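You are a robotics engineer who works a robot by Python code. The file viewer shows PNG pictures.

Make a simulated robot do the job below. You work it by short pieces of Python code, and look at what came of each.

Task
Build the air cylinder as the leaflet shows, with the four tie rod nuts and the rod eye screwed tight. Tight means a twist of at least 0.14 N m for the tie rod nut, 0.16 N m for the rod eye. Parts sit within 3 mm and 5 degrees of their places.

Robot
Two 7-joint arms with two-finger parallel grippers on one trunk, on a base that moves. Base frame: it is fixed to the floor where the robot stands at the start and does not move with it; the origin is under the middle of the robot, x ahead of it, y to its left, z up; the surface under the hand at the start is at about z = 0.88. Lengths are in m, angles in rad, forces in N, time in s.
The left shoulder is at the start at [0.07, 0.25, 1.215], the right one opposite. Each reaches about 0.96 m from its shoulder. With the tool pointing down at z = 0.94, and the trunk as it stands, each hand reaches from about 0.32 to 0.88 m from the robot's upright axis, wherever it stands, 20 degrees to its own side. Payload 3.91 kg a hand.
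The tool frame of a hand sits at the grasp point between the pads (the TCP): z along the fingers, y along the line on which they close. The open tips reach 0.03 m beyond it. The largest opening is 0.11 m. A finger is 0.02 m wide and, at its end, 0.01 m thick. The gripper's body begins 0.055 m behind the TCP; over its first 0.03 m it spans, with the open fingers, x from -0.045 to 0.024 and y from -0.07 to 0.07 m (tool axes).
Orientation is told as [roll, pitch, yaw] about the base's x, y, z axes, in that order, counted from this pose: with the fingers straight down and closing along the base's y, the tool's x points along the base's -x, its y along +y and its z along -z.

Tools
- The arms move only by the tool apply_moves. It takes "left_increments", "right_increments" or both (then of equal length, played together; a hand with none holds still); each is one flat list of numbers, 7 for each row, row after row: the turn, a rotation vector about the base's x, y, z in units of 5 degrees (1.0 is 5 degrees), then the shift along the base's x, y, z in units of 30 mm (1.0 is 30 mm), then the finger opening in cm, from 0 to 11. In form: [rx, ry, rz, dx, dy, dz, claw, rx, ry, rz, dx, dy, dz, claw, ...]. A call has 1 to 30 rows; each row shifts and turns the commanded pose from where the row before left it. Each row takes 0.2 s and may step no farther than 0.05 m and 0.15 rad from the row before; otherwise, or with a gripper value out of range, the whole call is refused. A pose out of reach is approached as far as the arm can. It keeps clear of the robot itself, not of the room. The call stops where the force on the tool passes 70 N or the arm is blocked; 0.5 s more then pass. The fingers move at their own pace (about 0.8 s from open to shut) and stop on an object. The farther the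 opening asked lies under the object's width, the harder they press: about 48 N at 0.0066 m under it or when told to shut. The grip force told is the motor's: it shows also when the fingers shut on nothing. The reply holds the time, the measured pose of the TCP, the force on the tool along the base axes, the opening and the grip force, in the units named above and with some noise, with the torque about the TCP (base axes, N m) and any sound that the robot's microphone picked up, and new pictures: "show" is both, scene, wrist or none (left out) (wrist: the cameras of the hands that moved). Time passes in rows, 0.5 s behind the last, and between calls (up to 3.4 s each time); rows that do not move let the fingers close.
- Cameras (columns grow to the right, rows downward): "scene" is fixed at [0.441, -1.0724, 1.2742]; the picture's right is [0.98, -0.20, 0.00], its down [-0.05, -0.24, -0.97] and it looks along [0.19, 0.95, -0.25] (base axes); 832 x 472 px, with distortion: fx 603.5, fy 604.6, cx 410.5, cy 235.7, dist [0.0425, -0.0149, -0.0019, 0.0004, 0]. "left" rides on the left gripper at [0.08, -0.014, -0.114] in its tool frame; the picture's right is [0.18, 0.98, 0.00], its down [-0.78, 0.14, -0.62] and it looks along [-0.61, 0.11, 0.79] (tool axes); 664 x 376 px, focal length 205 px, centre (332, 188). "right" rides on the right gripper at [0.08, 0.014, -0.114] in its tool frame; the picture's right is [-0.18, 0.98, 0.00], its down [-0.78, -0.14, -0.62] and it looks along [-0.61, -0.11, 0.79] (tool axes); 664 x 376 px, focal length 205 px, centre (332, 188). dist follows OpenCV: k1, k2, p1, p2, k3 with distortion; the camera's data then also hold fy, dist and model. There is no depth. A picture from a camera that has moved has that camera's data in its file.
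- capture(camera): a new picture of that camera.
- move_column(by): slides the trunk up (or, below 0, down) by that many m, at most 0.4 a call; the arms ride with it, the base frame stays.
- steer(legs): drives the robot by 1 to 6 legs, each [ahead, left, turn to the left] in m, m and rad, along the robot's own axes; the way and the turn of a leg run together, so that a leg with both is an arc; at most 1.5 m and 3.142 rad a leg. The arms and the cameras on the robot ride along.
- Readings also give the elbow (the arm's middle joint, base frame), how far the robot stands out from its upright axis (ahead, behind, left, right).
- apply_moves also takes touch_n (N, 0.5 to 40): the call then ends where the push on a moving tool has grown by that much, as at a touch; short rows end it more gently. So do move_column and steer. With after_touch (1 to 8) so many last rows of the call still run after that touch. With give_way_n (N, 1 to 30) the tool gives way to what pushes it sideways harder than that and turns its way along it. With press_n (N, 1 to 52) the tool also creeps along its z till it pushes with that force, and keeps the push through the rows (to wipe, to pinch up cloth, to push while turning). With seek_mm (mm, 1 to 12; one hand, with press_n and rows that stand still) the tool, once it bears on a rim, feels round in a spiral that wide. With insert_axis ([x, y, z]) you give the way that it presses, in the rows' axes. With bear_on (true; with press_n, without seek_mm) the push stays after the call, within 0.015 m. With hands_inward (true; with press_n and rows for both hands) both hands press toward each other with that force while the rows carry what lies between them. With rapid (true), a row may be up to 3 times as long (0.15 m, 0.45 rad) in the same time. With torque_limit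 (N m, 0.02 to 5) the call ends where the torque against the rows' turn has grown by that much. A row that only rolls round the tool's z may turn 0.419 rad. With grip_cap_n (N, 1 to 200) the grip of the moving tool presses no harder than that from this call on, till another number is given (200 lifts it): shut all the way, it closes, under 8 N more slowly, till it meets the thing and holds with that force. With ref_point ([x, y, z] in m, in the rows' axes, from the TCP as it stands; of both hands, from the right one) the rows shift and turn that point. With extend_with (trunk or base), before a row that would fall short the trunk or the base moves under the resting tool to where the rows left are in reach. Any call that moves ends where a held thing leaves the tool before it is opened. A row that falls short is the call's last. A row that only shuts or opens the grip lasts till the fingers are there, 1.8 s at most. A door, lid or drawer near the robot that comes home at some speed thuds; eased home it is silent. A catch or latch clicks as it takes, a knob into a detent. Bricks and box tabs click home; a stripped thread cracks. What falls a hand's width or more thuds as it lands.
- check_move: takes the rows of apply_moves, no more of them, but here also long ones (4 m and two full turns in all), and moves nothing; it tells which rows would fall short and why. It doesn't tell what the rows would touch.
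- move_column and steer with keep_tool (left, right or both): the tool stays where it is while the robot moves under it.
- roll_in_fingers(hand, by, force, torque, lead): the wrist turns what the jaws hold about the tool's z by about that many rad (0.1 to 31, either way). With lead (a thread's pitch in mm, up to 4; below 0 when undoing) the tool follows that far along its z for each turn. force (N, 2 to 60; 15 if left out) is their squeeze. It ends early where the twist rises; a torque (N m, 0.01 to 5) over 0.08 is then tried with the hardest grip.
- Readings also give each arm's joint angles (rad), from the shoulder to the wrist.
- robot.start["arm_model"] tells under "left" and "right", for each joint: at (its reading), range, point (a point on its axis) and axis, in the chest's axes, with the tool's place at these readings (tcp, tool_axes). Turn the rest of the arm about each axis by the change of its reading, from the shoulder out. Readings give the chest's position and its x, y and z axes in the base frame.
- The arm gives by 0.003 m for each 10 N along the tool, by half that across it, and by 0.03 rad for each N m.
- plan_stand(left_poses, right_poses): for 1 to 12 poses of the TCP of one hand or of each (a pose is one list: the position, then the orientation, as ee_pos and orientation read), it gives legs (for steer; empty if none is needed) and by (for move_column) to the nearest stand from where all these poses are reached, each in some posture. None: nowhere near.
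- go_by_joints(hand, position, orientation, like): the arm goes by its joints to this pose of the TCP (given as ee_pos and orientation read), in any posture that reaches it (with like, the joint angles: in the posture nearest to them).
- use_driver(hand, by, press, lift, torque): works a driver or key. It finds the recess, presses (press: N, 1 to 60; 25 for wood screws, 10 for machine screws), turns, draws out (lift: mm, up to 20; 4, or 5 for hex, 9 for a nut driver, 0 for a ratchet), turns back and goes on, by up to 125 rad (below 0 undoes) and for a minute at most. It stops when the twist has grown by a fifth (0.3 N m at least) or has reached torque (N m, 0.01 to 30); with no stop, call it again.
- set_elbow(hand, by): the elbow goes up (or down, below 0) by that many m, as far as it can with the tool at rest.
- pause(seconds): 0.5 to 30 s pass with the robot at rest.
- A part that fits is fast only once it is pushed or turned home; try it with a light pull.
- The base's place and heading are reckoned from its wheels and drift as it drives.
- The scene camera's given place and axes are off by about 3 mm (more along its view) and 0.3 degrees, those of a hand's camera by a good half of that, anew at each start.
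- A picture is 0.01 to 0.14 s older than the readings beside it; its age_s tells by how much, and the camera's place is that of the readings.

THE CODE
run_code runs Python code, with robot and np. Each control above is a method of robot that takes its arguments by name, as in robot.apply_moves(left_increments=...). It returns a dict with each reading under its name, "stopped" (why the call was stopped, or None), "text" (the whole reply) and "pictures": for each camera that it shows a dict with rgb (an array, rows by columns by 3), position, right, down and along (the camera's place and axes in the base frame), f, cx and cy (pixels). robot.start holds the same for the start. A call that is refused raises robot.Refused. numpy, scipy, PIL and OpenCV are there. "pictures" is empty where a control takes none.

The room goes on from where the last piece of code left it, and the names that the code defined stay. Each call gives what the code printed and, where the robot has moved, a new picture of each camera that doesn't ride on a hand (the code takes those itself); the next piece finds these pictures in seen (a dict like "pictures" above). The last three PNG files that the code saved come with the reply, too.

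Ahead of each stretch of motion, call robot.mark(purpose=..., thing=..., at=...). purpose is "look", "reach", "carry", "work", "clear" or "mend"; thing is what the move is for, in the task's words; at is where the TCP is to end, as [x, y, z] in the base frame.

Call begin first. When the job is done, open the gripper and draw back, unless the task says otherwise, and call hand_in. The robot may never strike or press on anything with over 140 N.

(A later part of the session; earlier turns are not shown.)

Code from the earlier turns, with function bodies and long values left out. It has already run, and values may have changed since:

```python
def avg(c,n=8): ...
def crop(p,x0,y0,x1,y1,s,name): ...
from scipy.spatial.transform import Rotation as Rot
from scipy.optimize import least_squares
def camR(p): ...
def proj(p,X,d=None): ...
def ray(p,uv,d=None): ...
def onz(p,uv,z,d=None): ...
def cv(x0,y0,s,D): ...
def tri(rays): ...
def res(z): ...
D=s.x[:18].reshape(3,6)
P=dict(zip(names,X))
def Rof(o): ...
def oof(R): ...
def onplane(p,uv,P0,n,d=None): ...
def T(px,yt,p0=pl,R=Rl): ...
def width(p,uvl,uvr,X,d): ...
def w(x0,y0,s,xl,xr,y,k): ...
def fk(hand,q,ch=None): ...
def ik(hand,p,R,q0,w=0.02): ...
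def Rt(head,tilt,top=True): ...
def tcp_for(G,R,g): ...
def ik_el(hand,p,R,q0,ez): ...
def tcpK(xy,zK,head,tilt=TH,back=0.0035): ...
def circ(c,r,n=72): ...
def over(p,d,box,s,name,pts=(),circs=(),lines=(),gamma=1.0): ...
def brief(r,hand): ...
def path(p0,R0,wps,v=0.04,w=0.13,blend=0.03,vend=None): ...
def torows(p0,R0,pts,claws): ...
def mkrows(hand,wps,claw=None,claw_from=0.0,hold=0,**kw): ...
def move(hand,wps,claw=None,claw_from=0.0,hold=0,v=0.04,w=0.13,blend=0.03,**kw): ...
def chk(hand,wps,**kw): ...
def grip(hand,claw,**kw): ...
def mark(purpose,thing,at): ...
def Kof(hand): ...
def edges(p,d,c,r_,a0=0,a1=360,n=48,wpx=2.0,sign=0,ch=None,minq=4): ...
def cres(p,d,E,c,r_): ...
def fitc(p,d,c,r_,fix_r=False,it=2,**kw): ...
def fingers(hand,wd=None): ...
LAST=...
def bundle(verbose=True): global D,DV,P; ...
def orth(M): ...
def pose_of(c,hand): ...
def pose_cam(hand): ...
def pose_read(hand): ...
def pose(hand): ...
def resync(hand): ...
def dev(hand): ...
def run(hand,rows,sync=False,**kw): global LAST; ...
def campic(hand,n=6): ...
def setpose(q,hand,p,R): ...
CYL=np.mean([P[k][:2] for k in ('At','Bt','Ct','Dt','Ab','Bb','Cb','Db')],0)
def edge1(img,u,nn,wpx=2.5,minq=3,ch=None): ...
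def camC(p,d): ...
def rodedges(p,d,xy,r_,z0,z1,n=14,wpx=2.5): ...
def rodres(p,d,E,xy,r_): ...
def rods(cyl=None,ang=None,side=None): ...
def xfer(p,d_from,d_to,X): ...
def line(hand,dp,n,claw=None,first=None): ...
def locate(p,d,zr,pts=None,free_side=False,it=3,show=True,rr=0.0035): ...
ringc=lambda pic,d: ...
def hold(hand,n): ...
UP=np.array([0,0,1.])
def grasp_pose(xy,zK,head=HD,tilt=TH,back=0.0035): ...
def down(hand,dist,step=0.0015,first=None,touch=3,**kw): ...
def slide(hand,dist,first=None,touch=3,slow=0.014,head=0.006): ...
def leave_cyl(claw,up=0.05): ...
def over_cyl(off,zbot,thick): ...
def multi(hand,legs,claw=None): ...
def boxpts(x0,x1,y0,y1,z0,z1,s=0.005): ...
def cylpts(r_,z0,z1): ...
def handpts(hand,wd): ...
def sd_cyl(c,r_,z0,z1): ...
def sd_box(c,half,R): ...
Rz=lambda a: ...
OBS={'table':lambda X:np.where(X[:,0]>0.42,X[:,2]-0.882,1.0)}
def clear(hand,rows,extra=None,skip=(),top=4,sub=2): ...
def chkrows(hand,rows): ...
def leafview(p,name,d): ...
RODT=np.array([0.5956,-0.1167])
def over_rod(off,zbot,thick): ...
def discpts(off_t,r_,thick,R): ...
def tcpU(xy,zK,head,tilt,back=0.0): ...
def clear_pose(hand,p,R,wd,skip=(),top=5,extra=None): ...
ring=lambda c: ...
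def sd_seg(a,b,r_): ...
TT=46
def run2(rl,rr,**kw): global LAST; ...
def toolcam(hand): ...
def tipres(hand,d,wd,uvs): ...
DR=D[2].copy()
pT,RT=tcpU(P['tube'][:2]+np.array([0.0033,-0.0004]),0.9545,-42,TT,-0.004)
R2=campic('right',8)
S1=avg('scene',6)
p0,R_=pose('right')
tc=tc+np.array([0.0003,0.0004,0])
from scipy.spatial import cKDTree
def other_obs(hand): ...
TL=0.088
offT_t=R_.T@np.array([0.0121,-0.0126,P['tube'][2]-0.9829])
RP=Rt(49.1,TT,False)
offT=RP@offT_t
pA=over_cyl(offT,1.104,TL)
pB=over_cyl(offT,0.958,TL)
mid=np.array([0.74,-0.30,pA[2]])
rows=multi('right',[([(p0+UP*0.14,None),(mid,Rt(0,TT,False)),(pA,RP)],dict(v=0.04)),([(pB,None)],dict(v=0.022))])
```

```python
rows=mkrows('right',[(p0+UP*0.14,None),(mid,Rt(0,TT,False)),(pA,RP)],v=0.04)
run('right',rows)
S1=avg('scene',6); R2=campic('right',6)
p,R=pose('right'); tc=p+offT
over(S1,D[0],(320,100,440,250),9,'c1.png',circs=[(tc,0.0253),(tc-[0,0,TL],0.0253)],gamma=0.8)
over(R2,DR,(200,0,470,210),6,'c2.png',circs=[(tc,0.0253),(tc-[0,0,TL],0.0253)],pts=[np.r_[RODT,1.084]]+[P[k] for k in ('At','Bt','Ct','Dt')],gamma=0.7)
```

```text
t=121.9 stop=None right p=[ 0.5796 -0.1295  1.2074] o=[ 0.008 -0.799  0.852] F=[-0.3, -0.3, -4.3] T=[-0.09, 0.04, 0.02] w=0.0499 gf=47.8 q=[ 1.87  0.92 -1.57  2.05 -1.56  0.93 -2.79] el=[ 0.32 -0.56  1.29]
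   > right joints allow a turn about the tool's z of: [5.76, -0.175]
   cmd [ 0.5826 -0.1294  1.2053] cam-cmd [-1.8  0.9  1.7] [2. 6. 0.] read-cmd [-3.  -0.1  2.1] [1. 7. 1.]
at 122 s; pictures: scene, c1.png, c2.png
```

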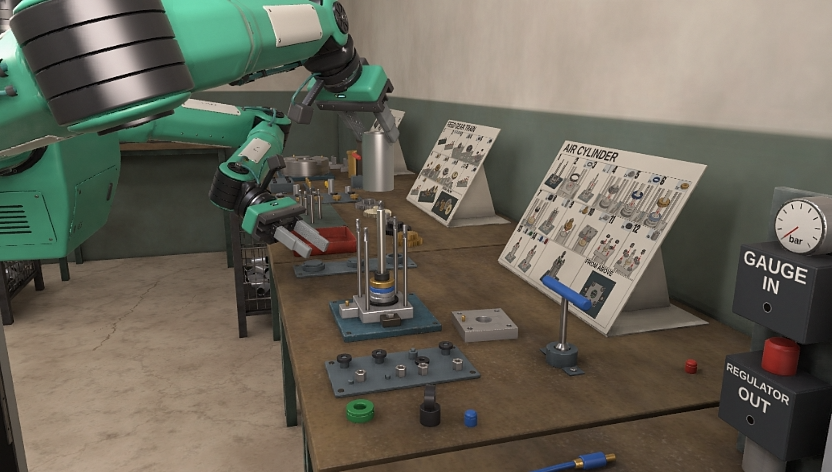

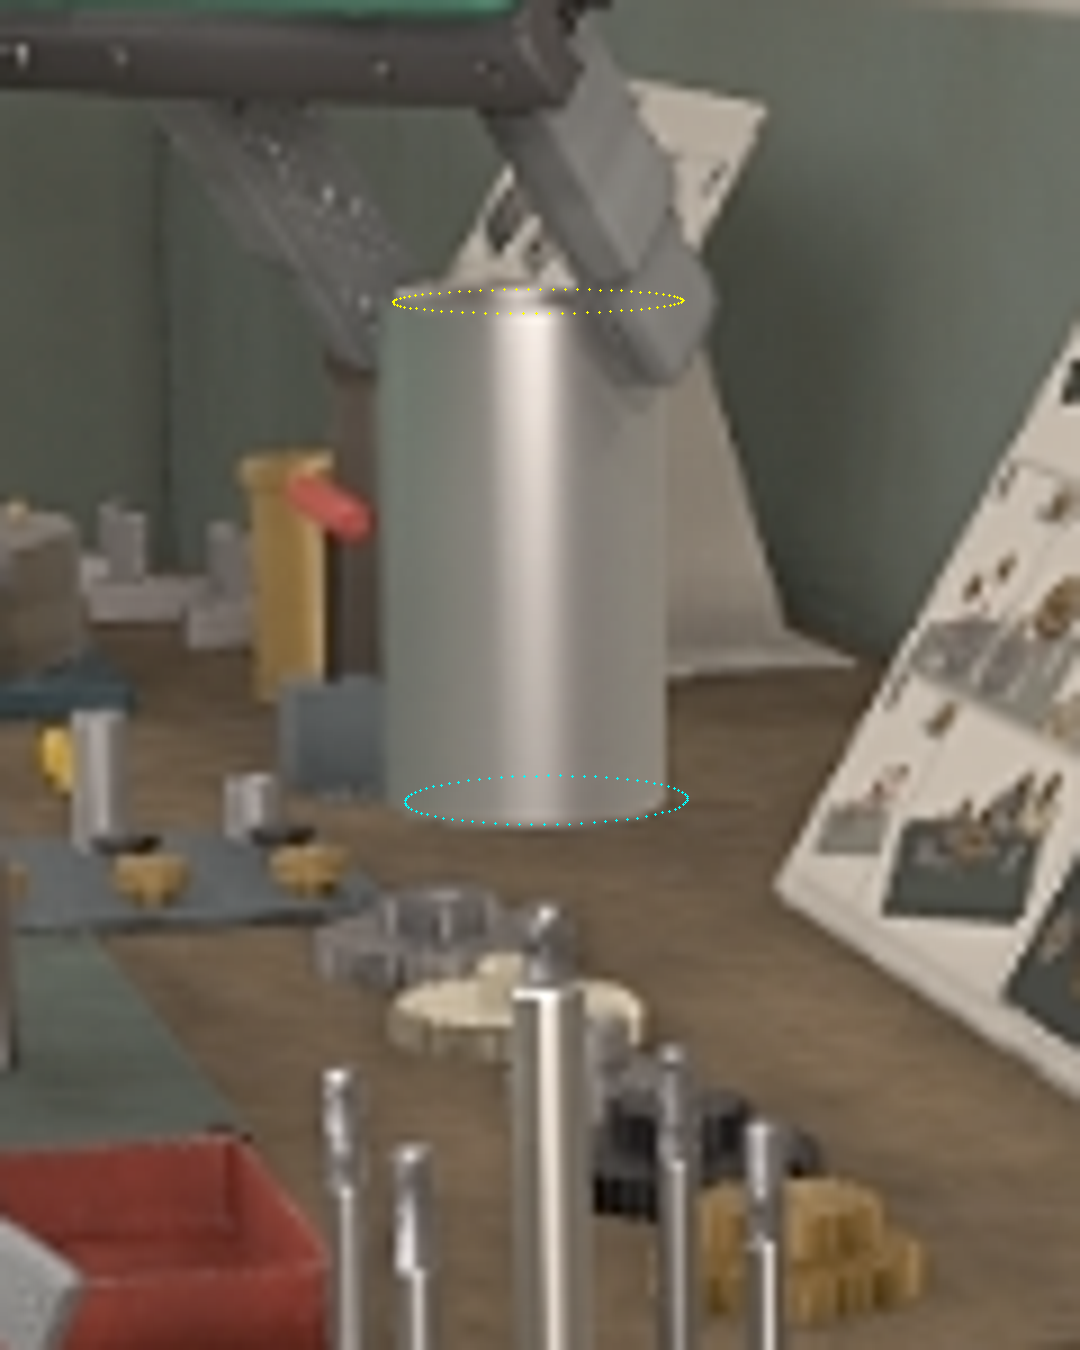

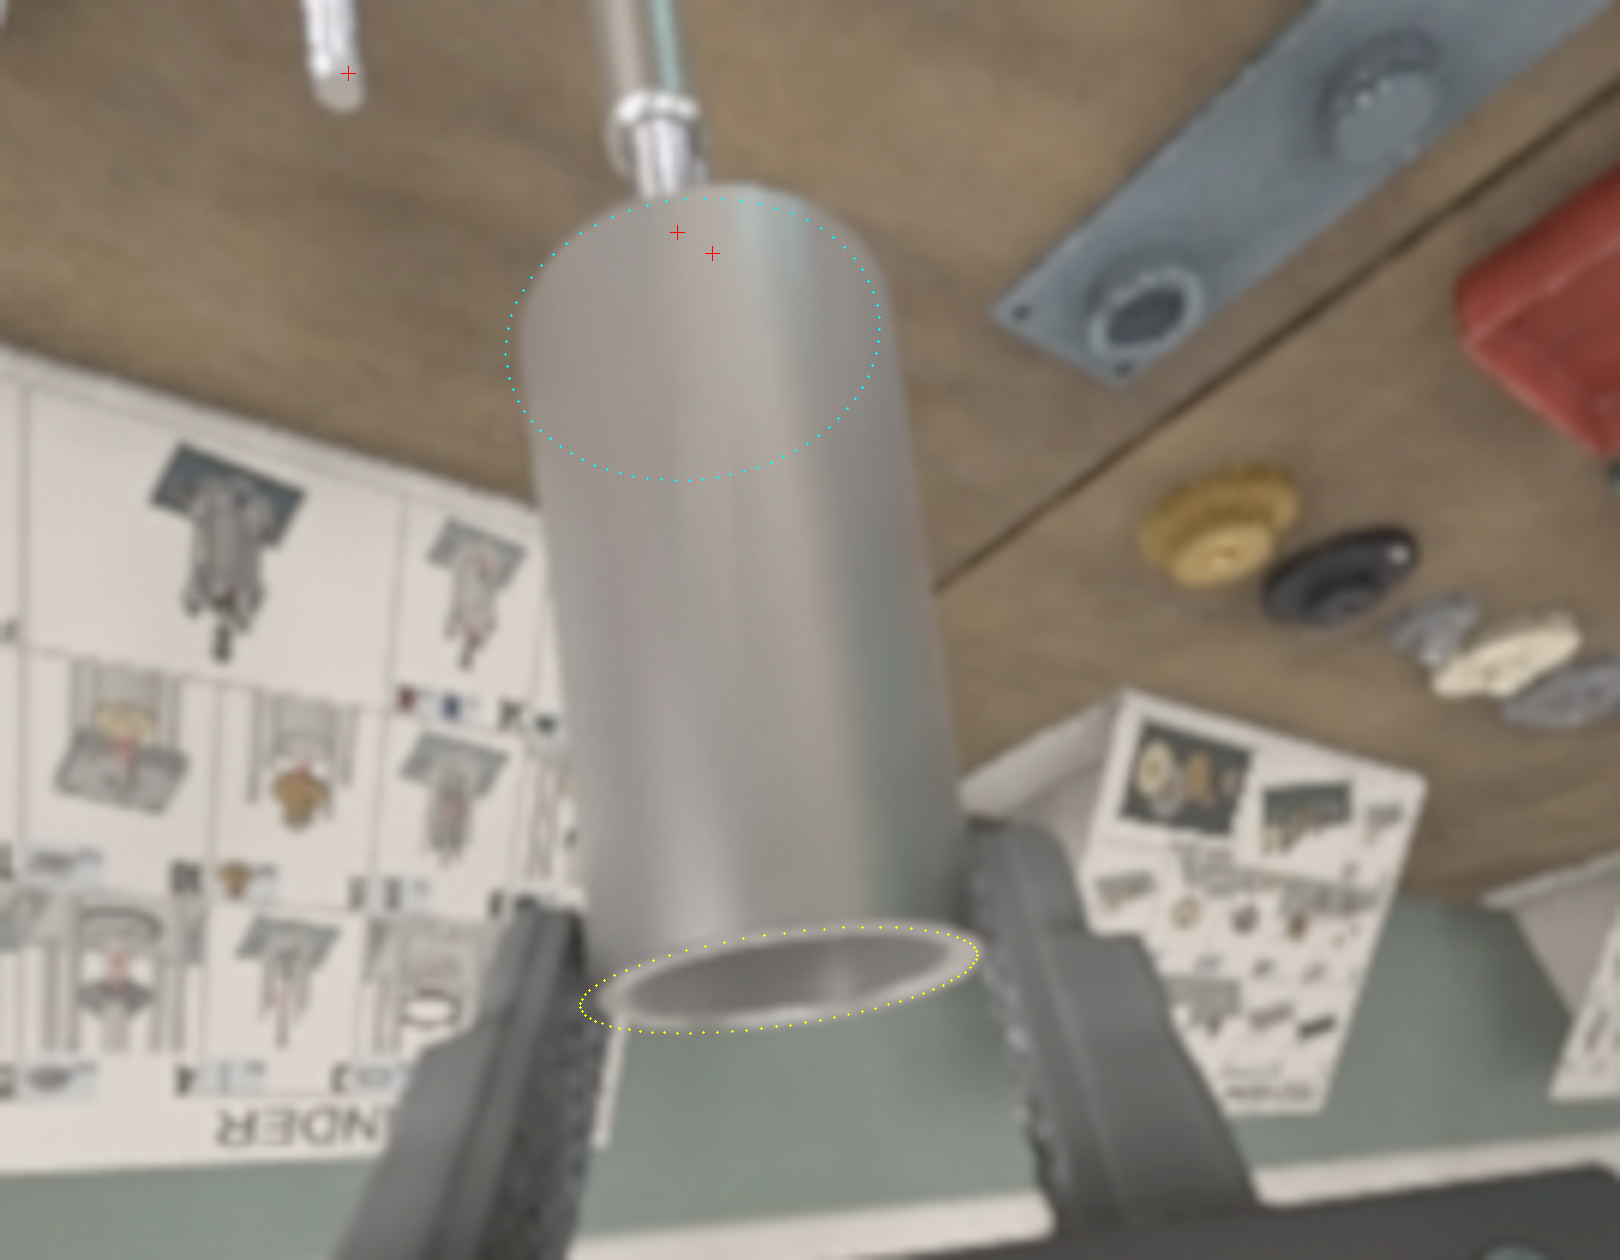

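```python
p,R=pose('right')
RP2=Rot.from_rotvec([0,-0.009,0]).as_matrix()@R
pA2=p+np.array([0.0028,0,-0.02]); pB=np.r_[pA2[:2],over_cyl(offT,0.960,TL)[2]]
move('right',[(pA2,RP2),(pB,None)],v=0.02,blend=0.005)
S1=avg('scene',8); R2=campic('right',8); L15=campic('left',8)
tb=np.r_[CYL,0.960]
d15=locate(L15,D[1],dict(A=(0.92,0.99),C=(0.92,1.0),D=(0.92,0.99)),pts=None)
over(S1,D[0],(340,200,430,320),12,'c1.png',circs=[(tb,0.0253),(tb+[0,0,TL],0.0253),(np.r_[CYL,0.950],0.0203)],gamma=0.8)
over(R2,DR,(200,0,470,210),6,'c2.png',circs=[(tb,0.0253),(tb+[0,0,TL],0.0253),(np.r_[CYL,0.950],0.0203)],pts=[P[k] for k in ('At','Bt','Ct','Dt')],gamma=0.7)
over(L15,d15,(280,0,410,130),11,'c3.png',circs=[(tb,0.0253),(tb+[0,0,0.04],0.0253),(np.r_[CYL,0.950],0.0203)],gamma=0.8)
```

```text
t=124.4 stop=None right p=[ 0.5819 -0.1294  1.0626] o=[-0.005 -0.807  0.862] F=[0.3, -0.6, -3.4] T=[-0.06, 0.05, -0.04] w=0.0499 gf=47.4 q=[ 1.63  0.94 -1.7   2.1  -1.92  0.73 -2.68] el=[ 0.32 -0.56  1.23]
   > right joints allow a turn about the tool's z of: [6.283, -0.349]
   cmd [ 0.5854 -0.1294  1.0613] cam-cmd [-2.   0.6  0.2] [1. 2. 1.] read-cmd [-3.5  0.   1.3] [1. 4. 1.]
locate [ 0.5   0.96 -0.26  0.7   1.86  2.34  3.51 63.7  72.43] {'A': (26, 0.23), 'C': (26, 0.2), 'D': (26, 0.39)}
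at 124 s; pictures: scene, c1.png, c2.png, c3.png
```

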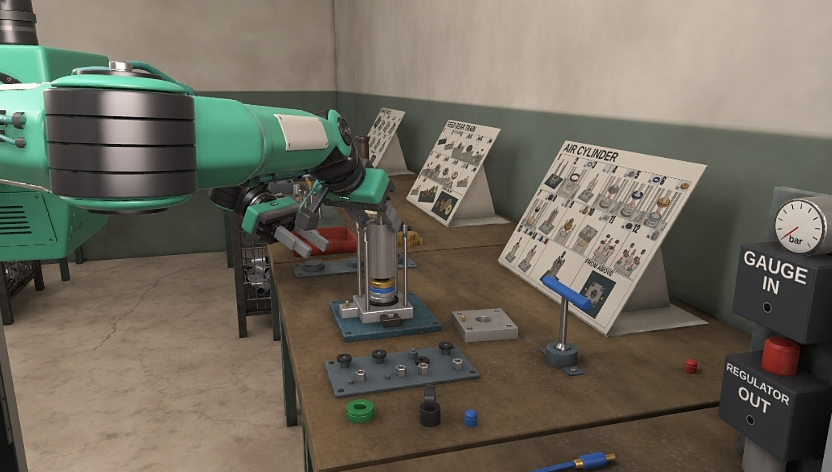

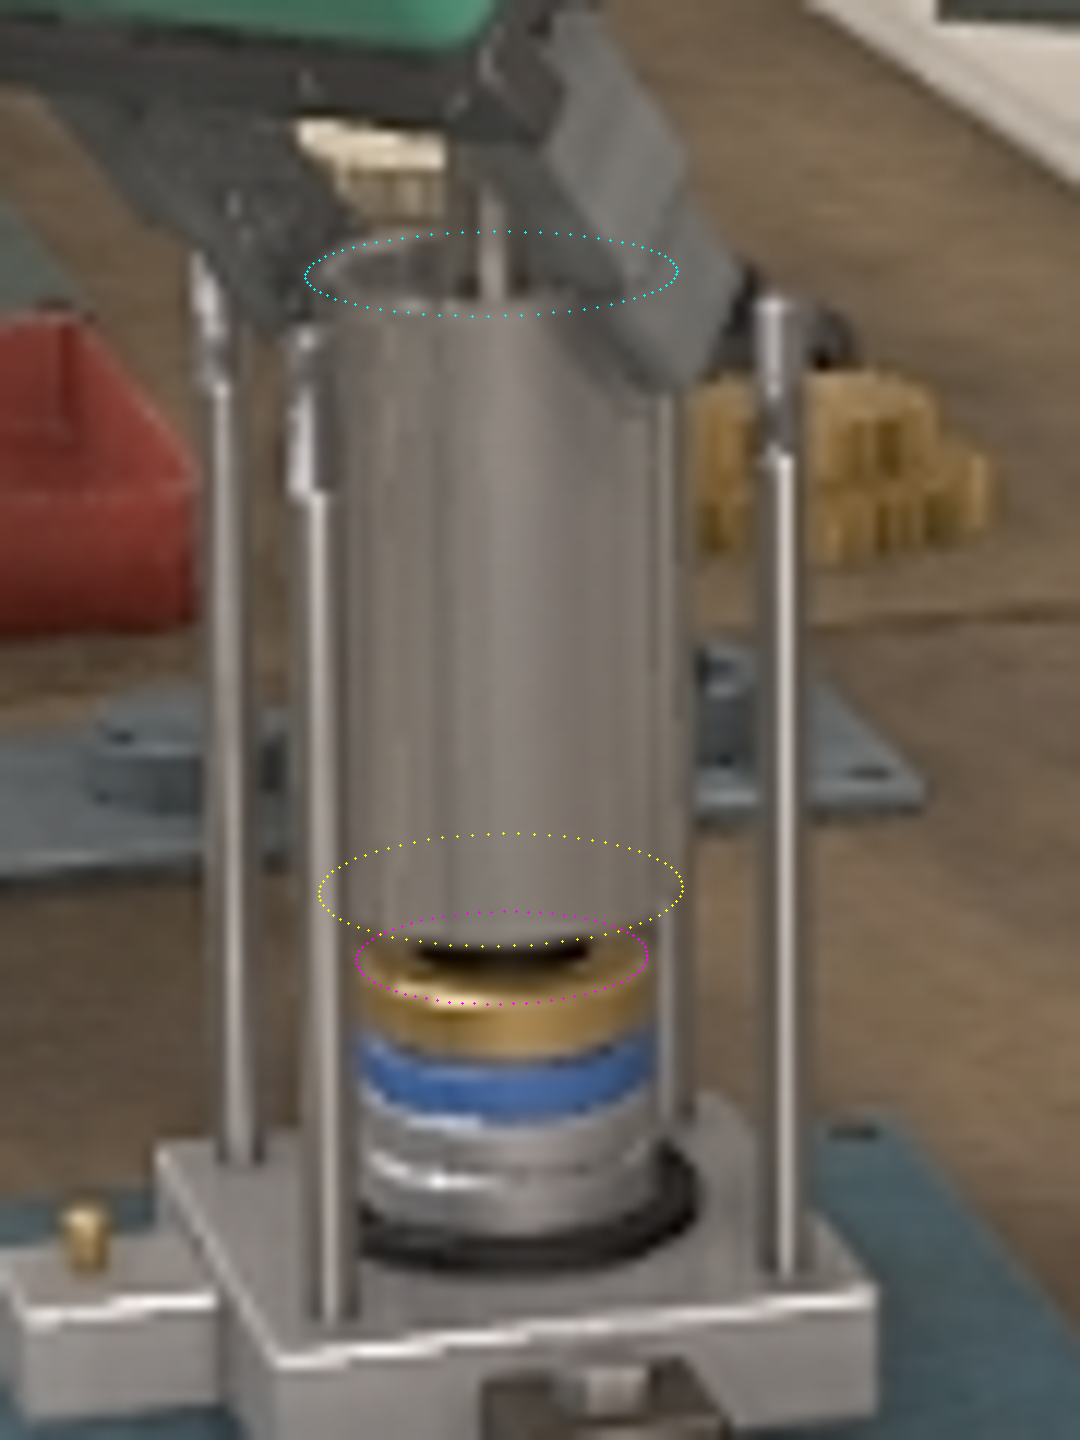

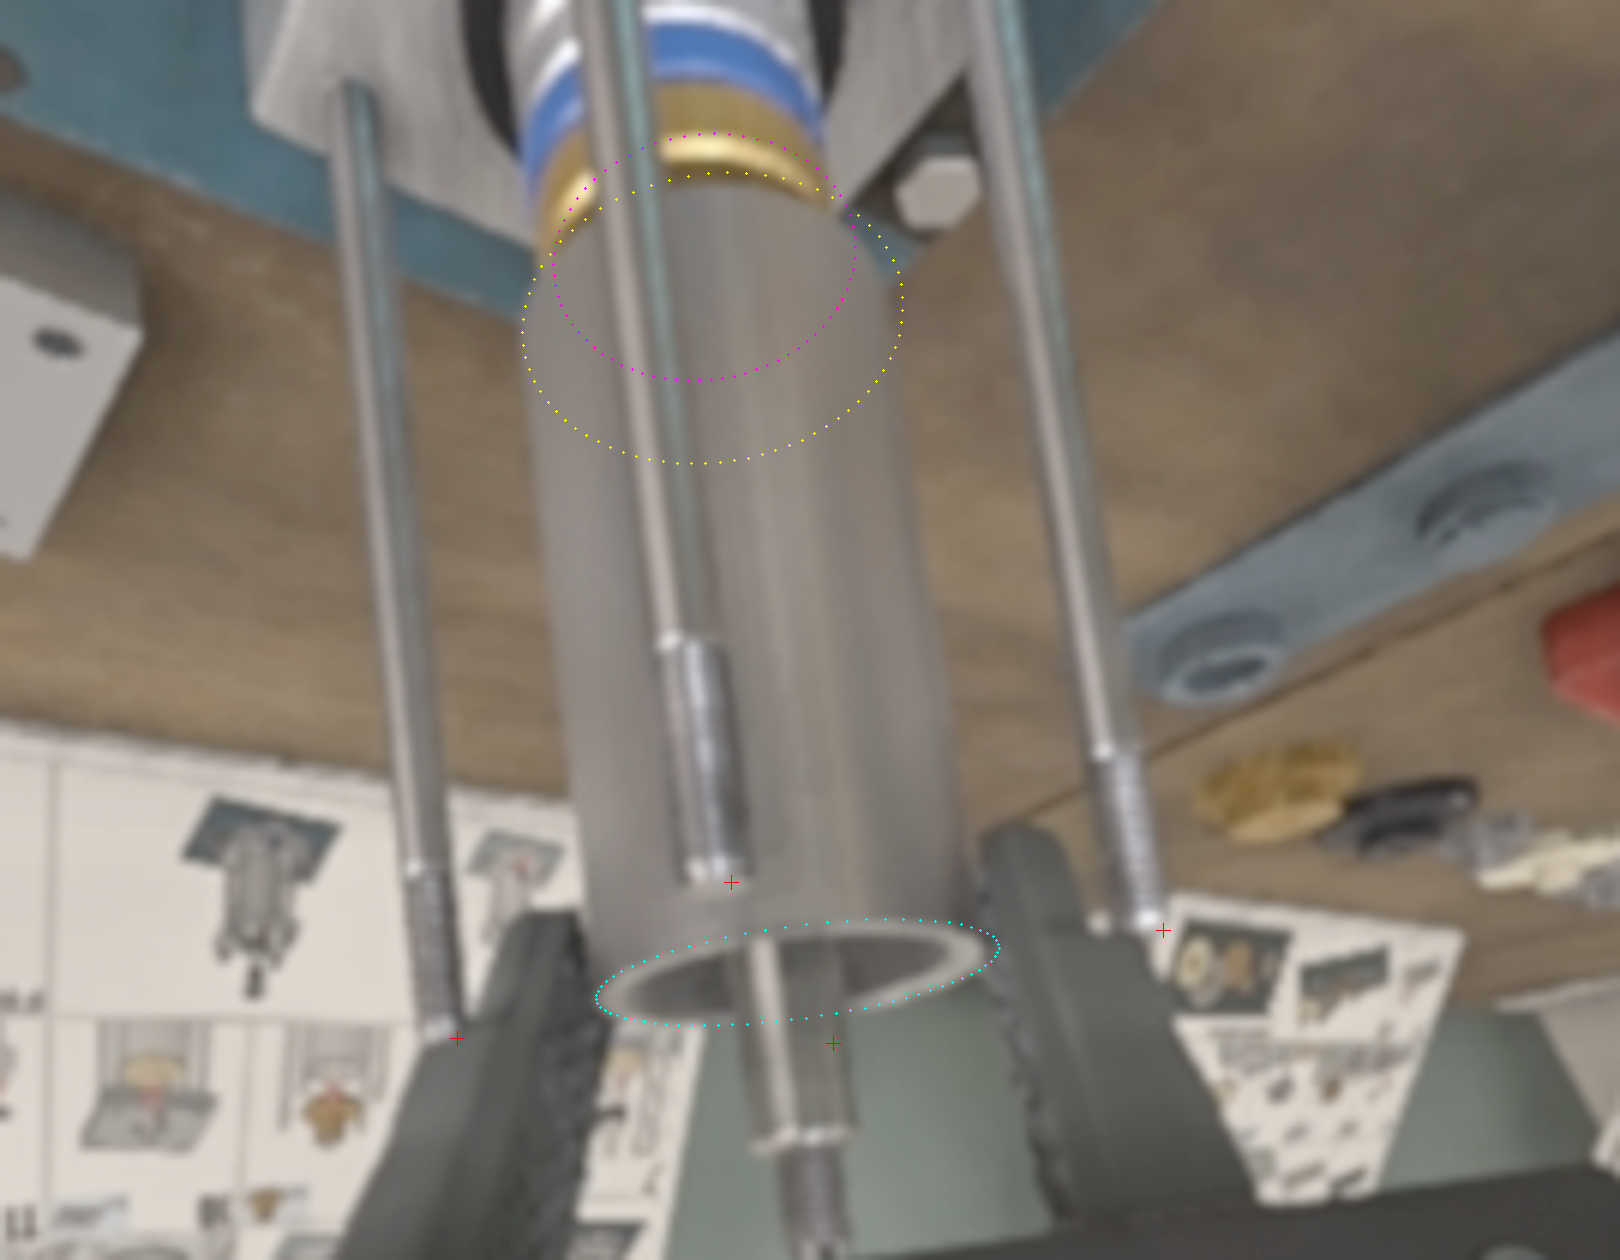

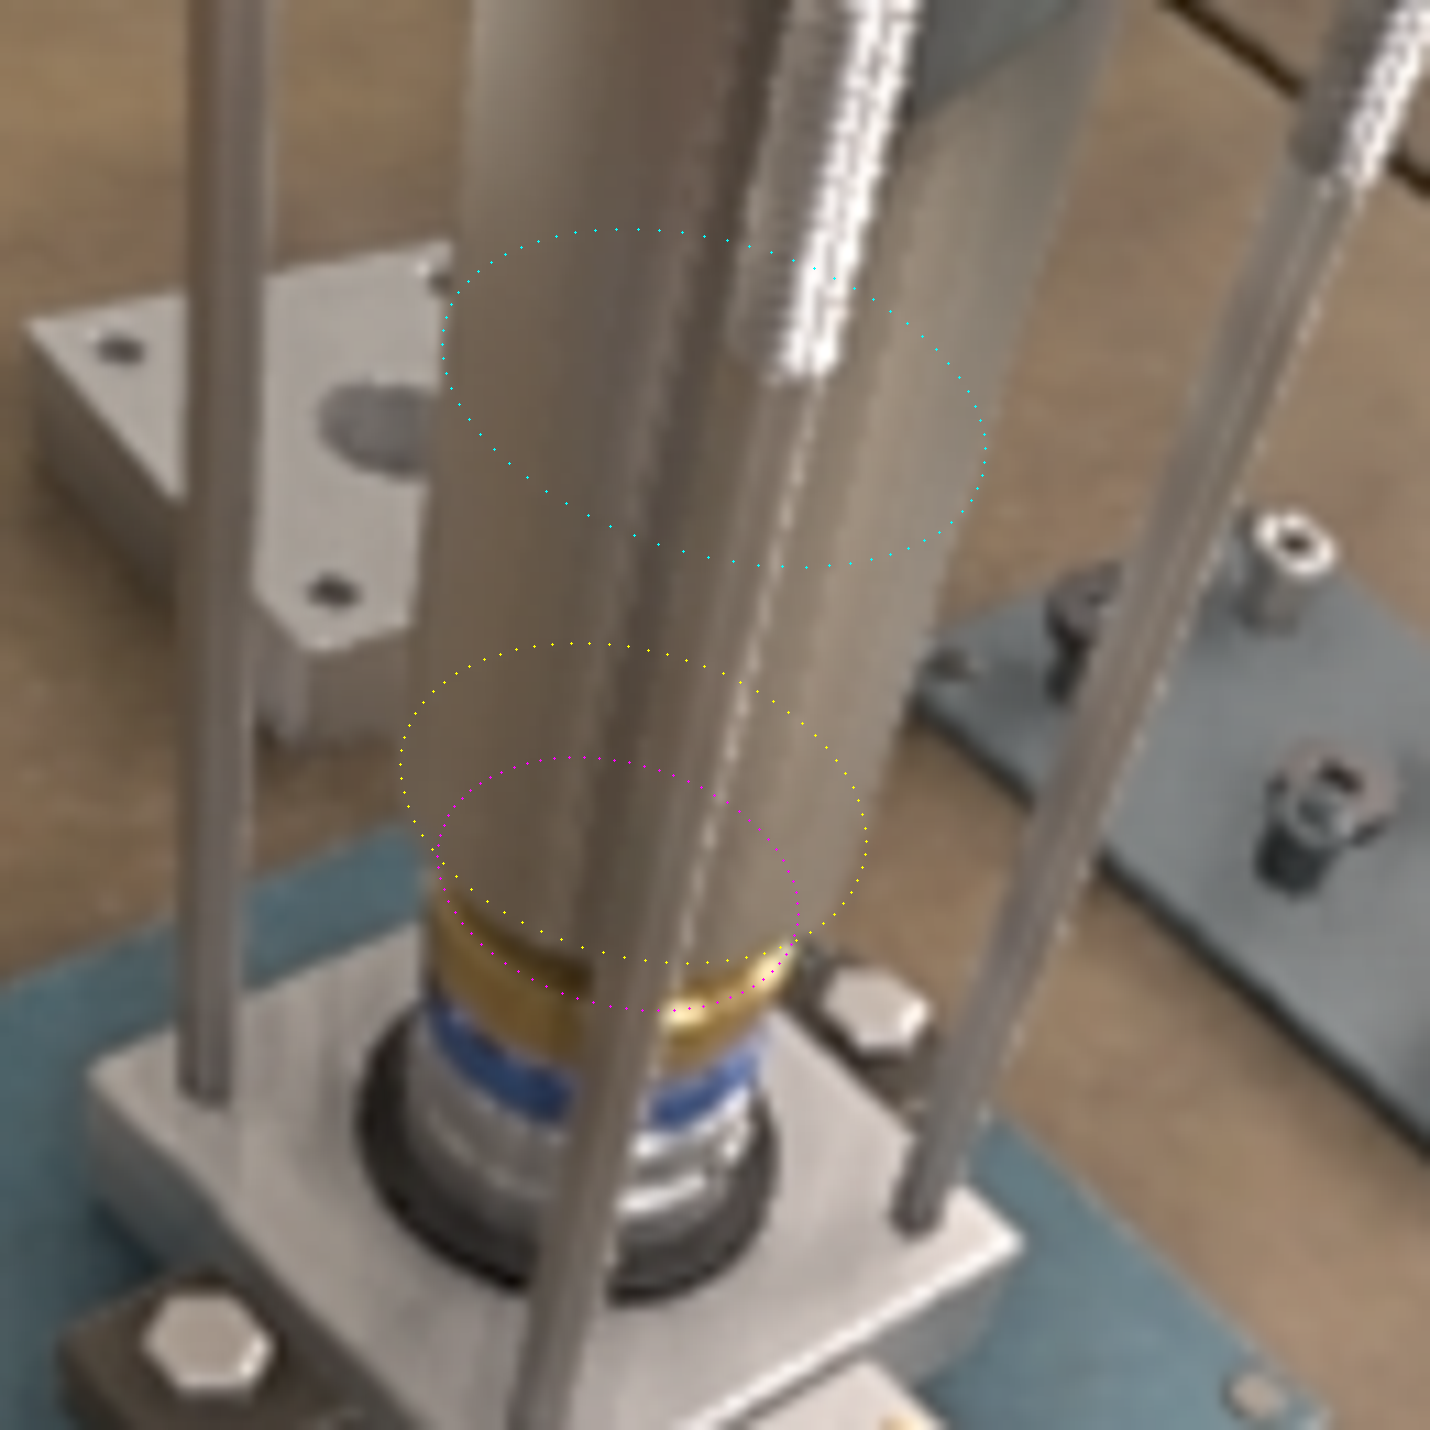

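```python
dR2=locate(R2,DR,dict(A=(0.95,1.02),B=(0.92,1.02),C=(0.93,1.02)))
def axisfit(views,c0,r_,zref,wpx=3,it=3):
    z=np.r_[c0[:2],0,0,r_]
    for _ in range(it):
        E=[]
        for p_,d_,z0,z1 in views:
            for zz in np.linspace(z0,z1,14):
                xy=z[:2]+z[2:4]*(zz-zref)
                E+=[(p_,d_,zz,e) for e in rodedges(p_,d_,xy,z[4],zz,zz,n=1,wpx=wpx)]
        f=lambda z:np.r_[[rodres(p_,d_,[e],z[:2]+z[2:4]*(zz-zref),z[4])[0] for p_,d_,zz,e in E],z[2:4]/0.05]
        s=least_squares(f,z,loss='soft_l1',f_scale=0.3,x_scale=1e-3); z=s.x
    print('axis',z[:2],'slope',z[2:4],'dia',round(z[4]*2000,2),'n',len(E),'res',np.median(abs(s.fun)).round(2)); return z
zt=axisfit([(R2,dR2,0.963,1.03),(L15,d15,0.963,1.02)],CYL,0.0253,0.960)
zg=axisfit([(R2,dR2,0.926,0.948),(L15,d15,0.926,0.948)],CYL,0.0203,0.945,wpx=2)
tb=np.r_[zt[:2],0.960]
over(R2,dR2,(270,0,380,90),12,'c2.png',circs=[(tb,zt[4]),(np.r_[CYL,0.950],0.0203),(np.r_[CYL,0.941],0.0203)],gamma=0.7)
```

```text
locate [ -2.61   0.03  -1.22  -0.46 -25.57  -1.09   2.35  63.7   72.43] {'A': (18, 0.21), 'B': (27, 0.8), 'C': (24, 0.25)}
axis [ 0.5946 -0.1161] slope [-0.0058 -0.0072] dia 49.72 n 52 res 0.16
axis [ 0.5948 -0.1168] slope [-0.0134  0.0052] dia 41.14 n 52 res 0.26
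at 124 s; pictures: c2.png
```

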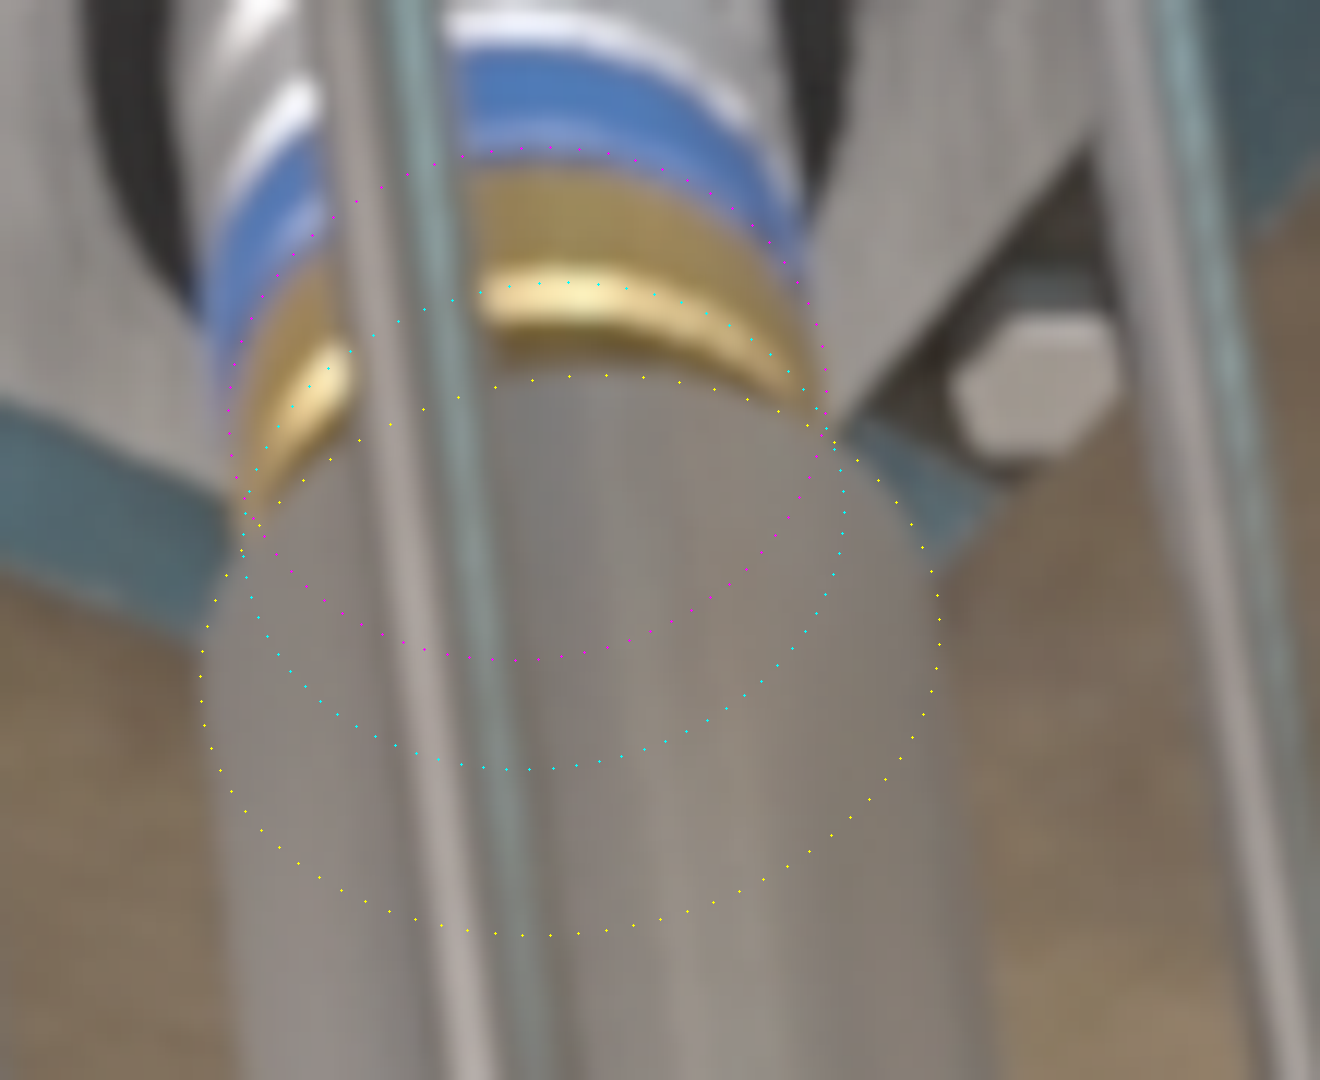

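```python
over(L15,d15,(300,50,380,125),19,'c1.png',circs=[(np.r_[zt[:2],0.9585],0.025),(np.r_[CYL,0.950],0.0203),(np.r_[CYL,0.941],0.0203),(np.r_[CYL,0.925],0.0203)],gamma=0.8)
def latoff(p_,d_,r_,z0,z1,c=None,wpx=2.5):
    c=CYL if c is None else c; E=rodedges(p_,d_,c,r_,z0,z1,n=8,wpx=wpx); res=rodres(p_,d_,E,c,r_); sg=np.array([e[1] for e in E])
    k=np.linalg.norm(np.r_[c,(z0+z1)/2]-camC(p_,d_))/p_['f']*1000
    a,b=np.median(res[sg<0])*k,np.median(res[sg>0])*k; return round(-(a+b)/2,2),round(2000*r_+(a-b),2),len(E)
for nm,p_,d_ in (('left',L15,d15),('right',R2,DR)):
    v=CYL-camC(p_,d_)[:2];v/=np.linalg.norm(v)
    print(nm,v,[(n,latoff(p_,d_,r_,z0,z1,wpx=2.5 if nm=='left' else 4)) for n,r_,z0,z1 in (('pist',0.0203,0.926,0.931),('blue',0.0205,0.934,0.939),('gold',0.0203,0.942,0.948),('tube lo',0.025,0.963,0.975),('tube mid',0.025,0.985,1.0),('tube hi',0.025,1.005,1.025))])
```

```text
left [ 0.7131 -0.7011] [('pist', (np.float64(-0.85), np.float64(41.27), 14)), ('blue', (np.float64(-0.61), np.float64(41.46), 16)), ('gold', (np.float64(-0.15), np.float64(40.17), 16)), ('tube lo', (np.float64(-0.62), np.float64(49.68), 14)), ('tube mid', (np.float64(-0.23), np.float64(49.86), 15)), ('tube hi', (np.float64(-0.18), np.float64(49.64), 15))]
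right [0.7224 0.6915] [('pist', (np.float64(2.16), np.float64(39.93), 16)), ('blue', (np.float64(0.83), np.float64(44.1), 14)), ('gold', (np.float64(0.89), np.float64(38.19), 15)), ('tube lo', (np.float64(1.19), np.float64(51.21), 12)), ('tube mid', (np.float64(1.22), np.float64(51.05), 15)), ('tube hi', (np.float64(0.94), np.float64(50.67), 14))]
at 124 s; pictures: c1.png
```

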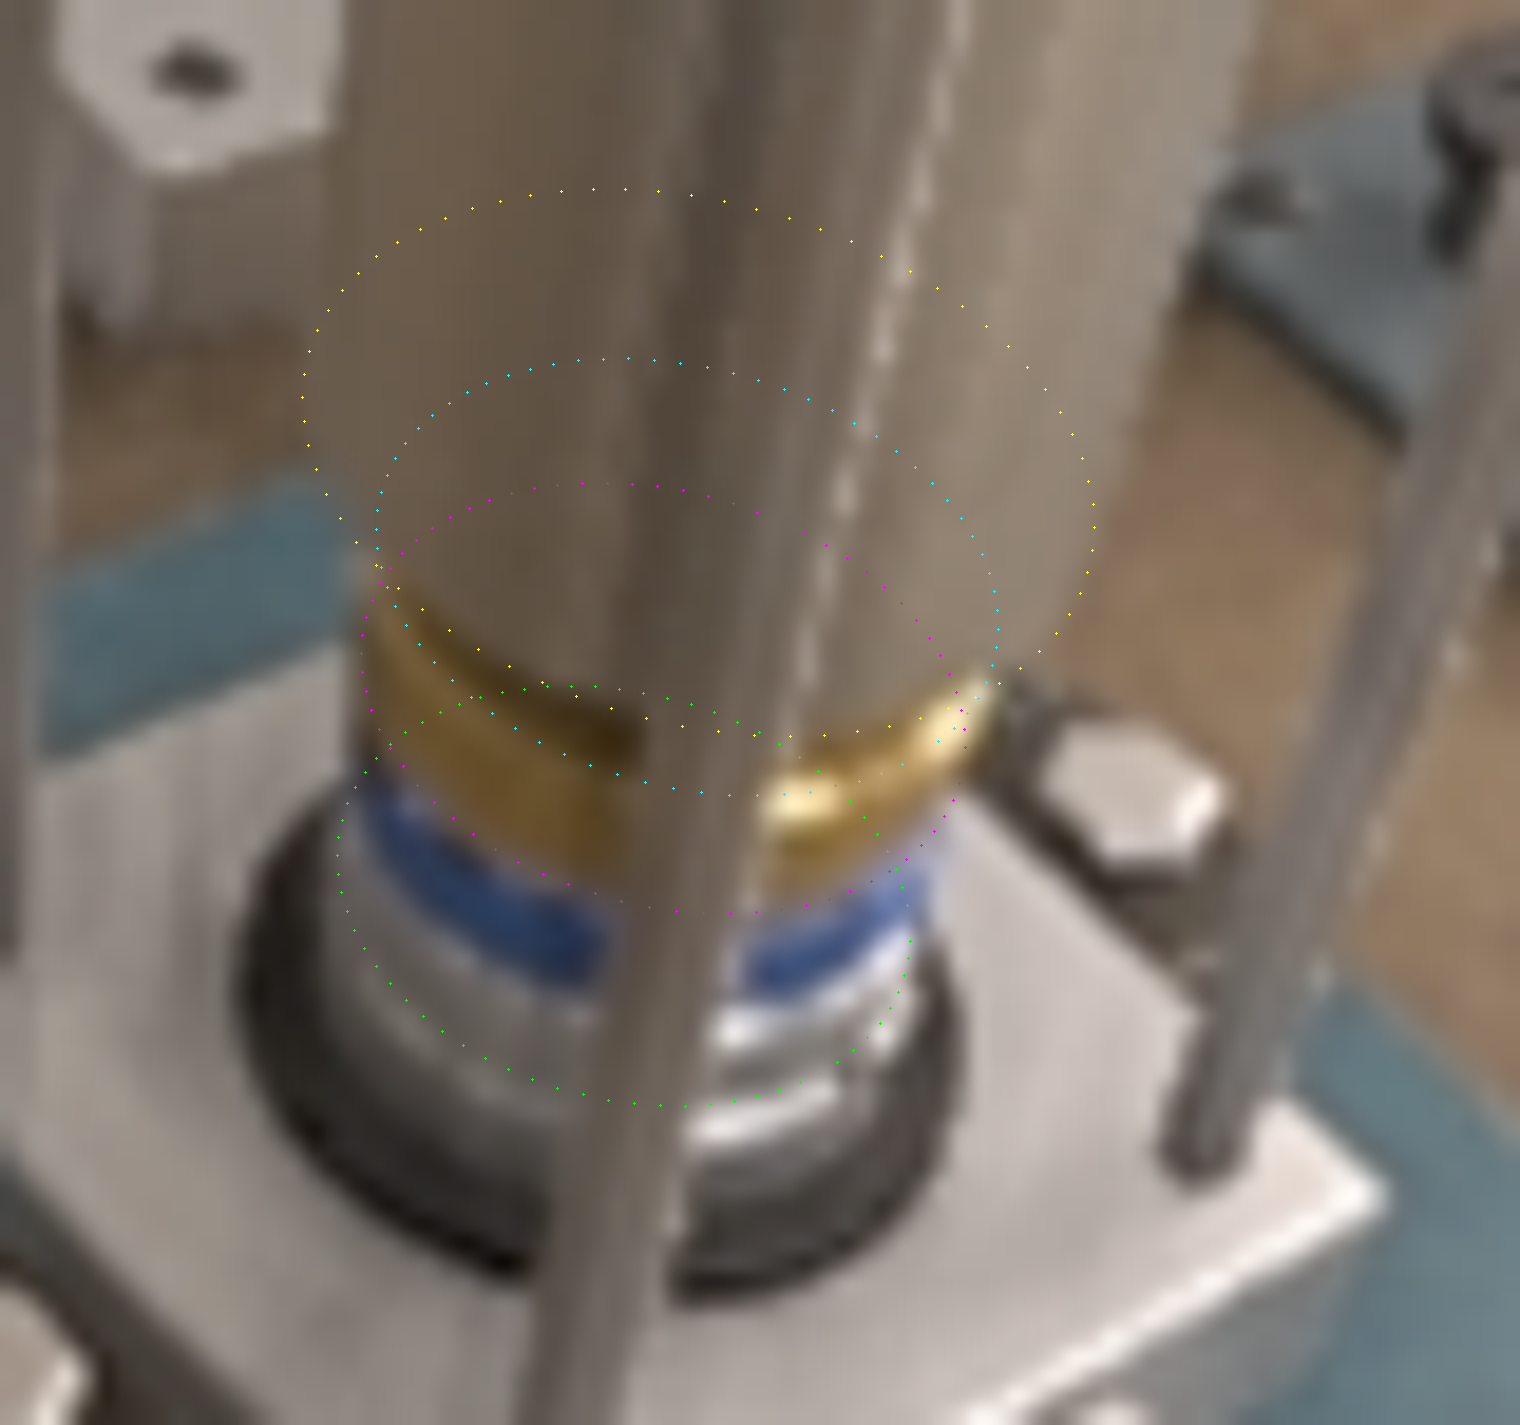

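```python
down('right',0.049,step=0.002,first=[0.00075,-0.00065,0],touch=5)
p,R=pose('right'); print('tube bottom',(p+offT)[2]-TL)
S1=avg('scene',6); L15=campic('left',6)
crop(S1,340,220,430,330,11,'c1.png'); over(L15,D[1],(280,0,410,130),10,'c3.png',gamma=0.8)
```

```text
t=129.8 stop=stopped in row 25 (right hand): the force on the tool changed by as much as was asked; the commanded pose now lies on the row's line, as far along as the tool got right p=[ 0.5841 -0.1311  1.0213] o=[-0.003 -0.81   0.858] F=[0.3, 1.5, -3.4] T=[0.11, 0.03, 0.01] w=0.0499 gf=47.9 q=[ 1.57  0.94 -1.74  2.09 -2.01  0.67 -2.65] el=[ 0.32 -0.56  1.21]
   > right joints allow a turn about the tool's z of: [6.283, -1.222]
   > stopped in row 25 (right hand): the force on the tool changed by as much as was asked; the commanded pose now lies on the row's line, as far along as the tool got
   cmd [ 0.5862 -0.1301  1.0123] cam-cmd [-1.6 -0.4  7.2] [4. 1. 1.] read-cmd [-2.1 -1.   9. ] [ 4.  3. -1.]
   resynced [ 0.5843 -0.1308  1.0204]
   went down 40.9 mm; cmd [ 0.5862 -0.1301  1.0204]
tube bottom 0.9190636655902936
at 130 s; pictures: scene, c1.png, c3.png
```

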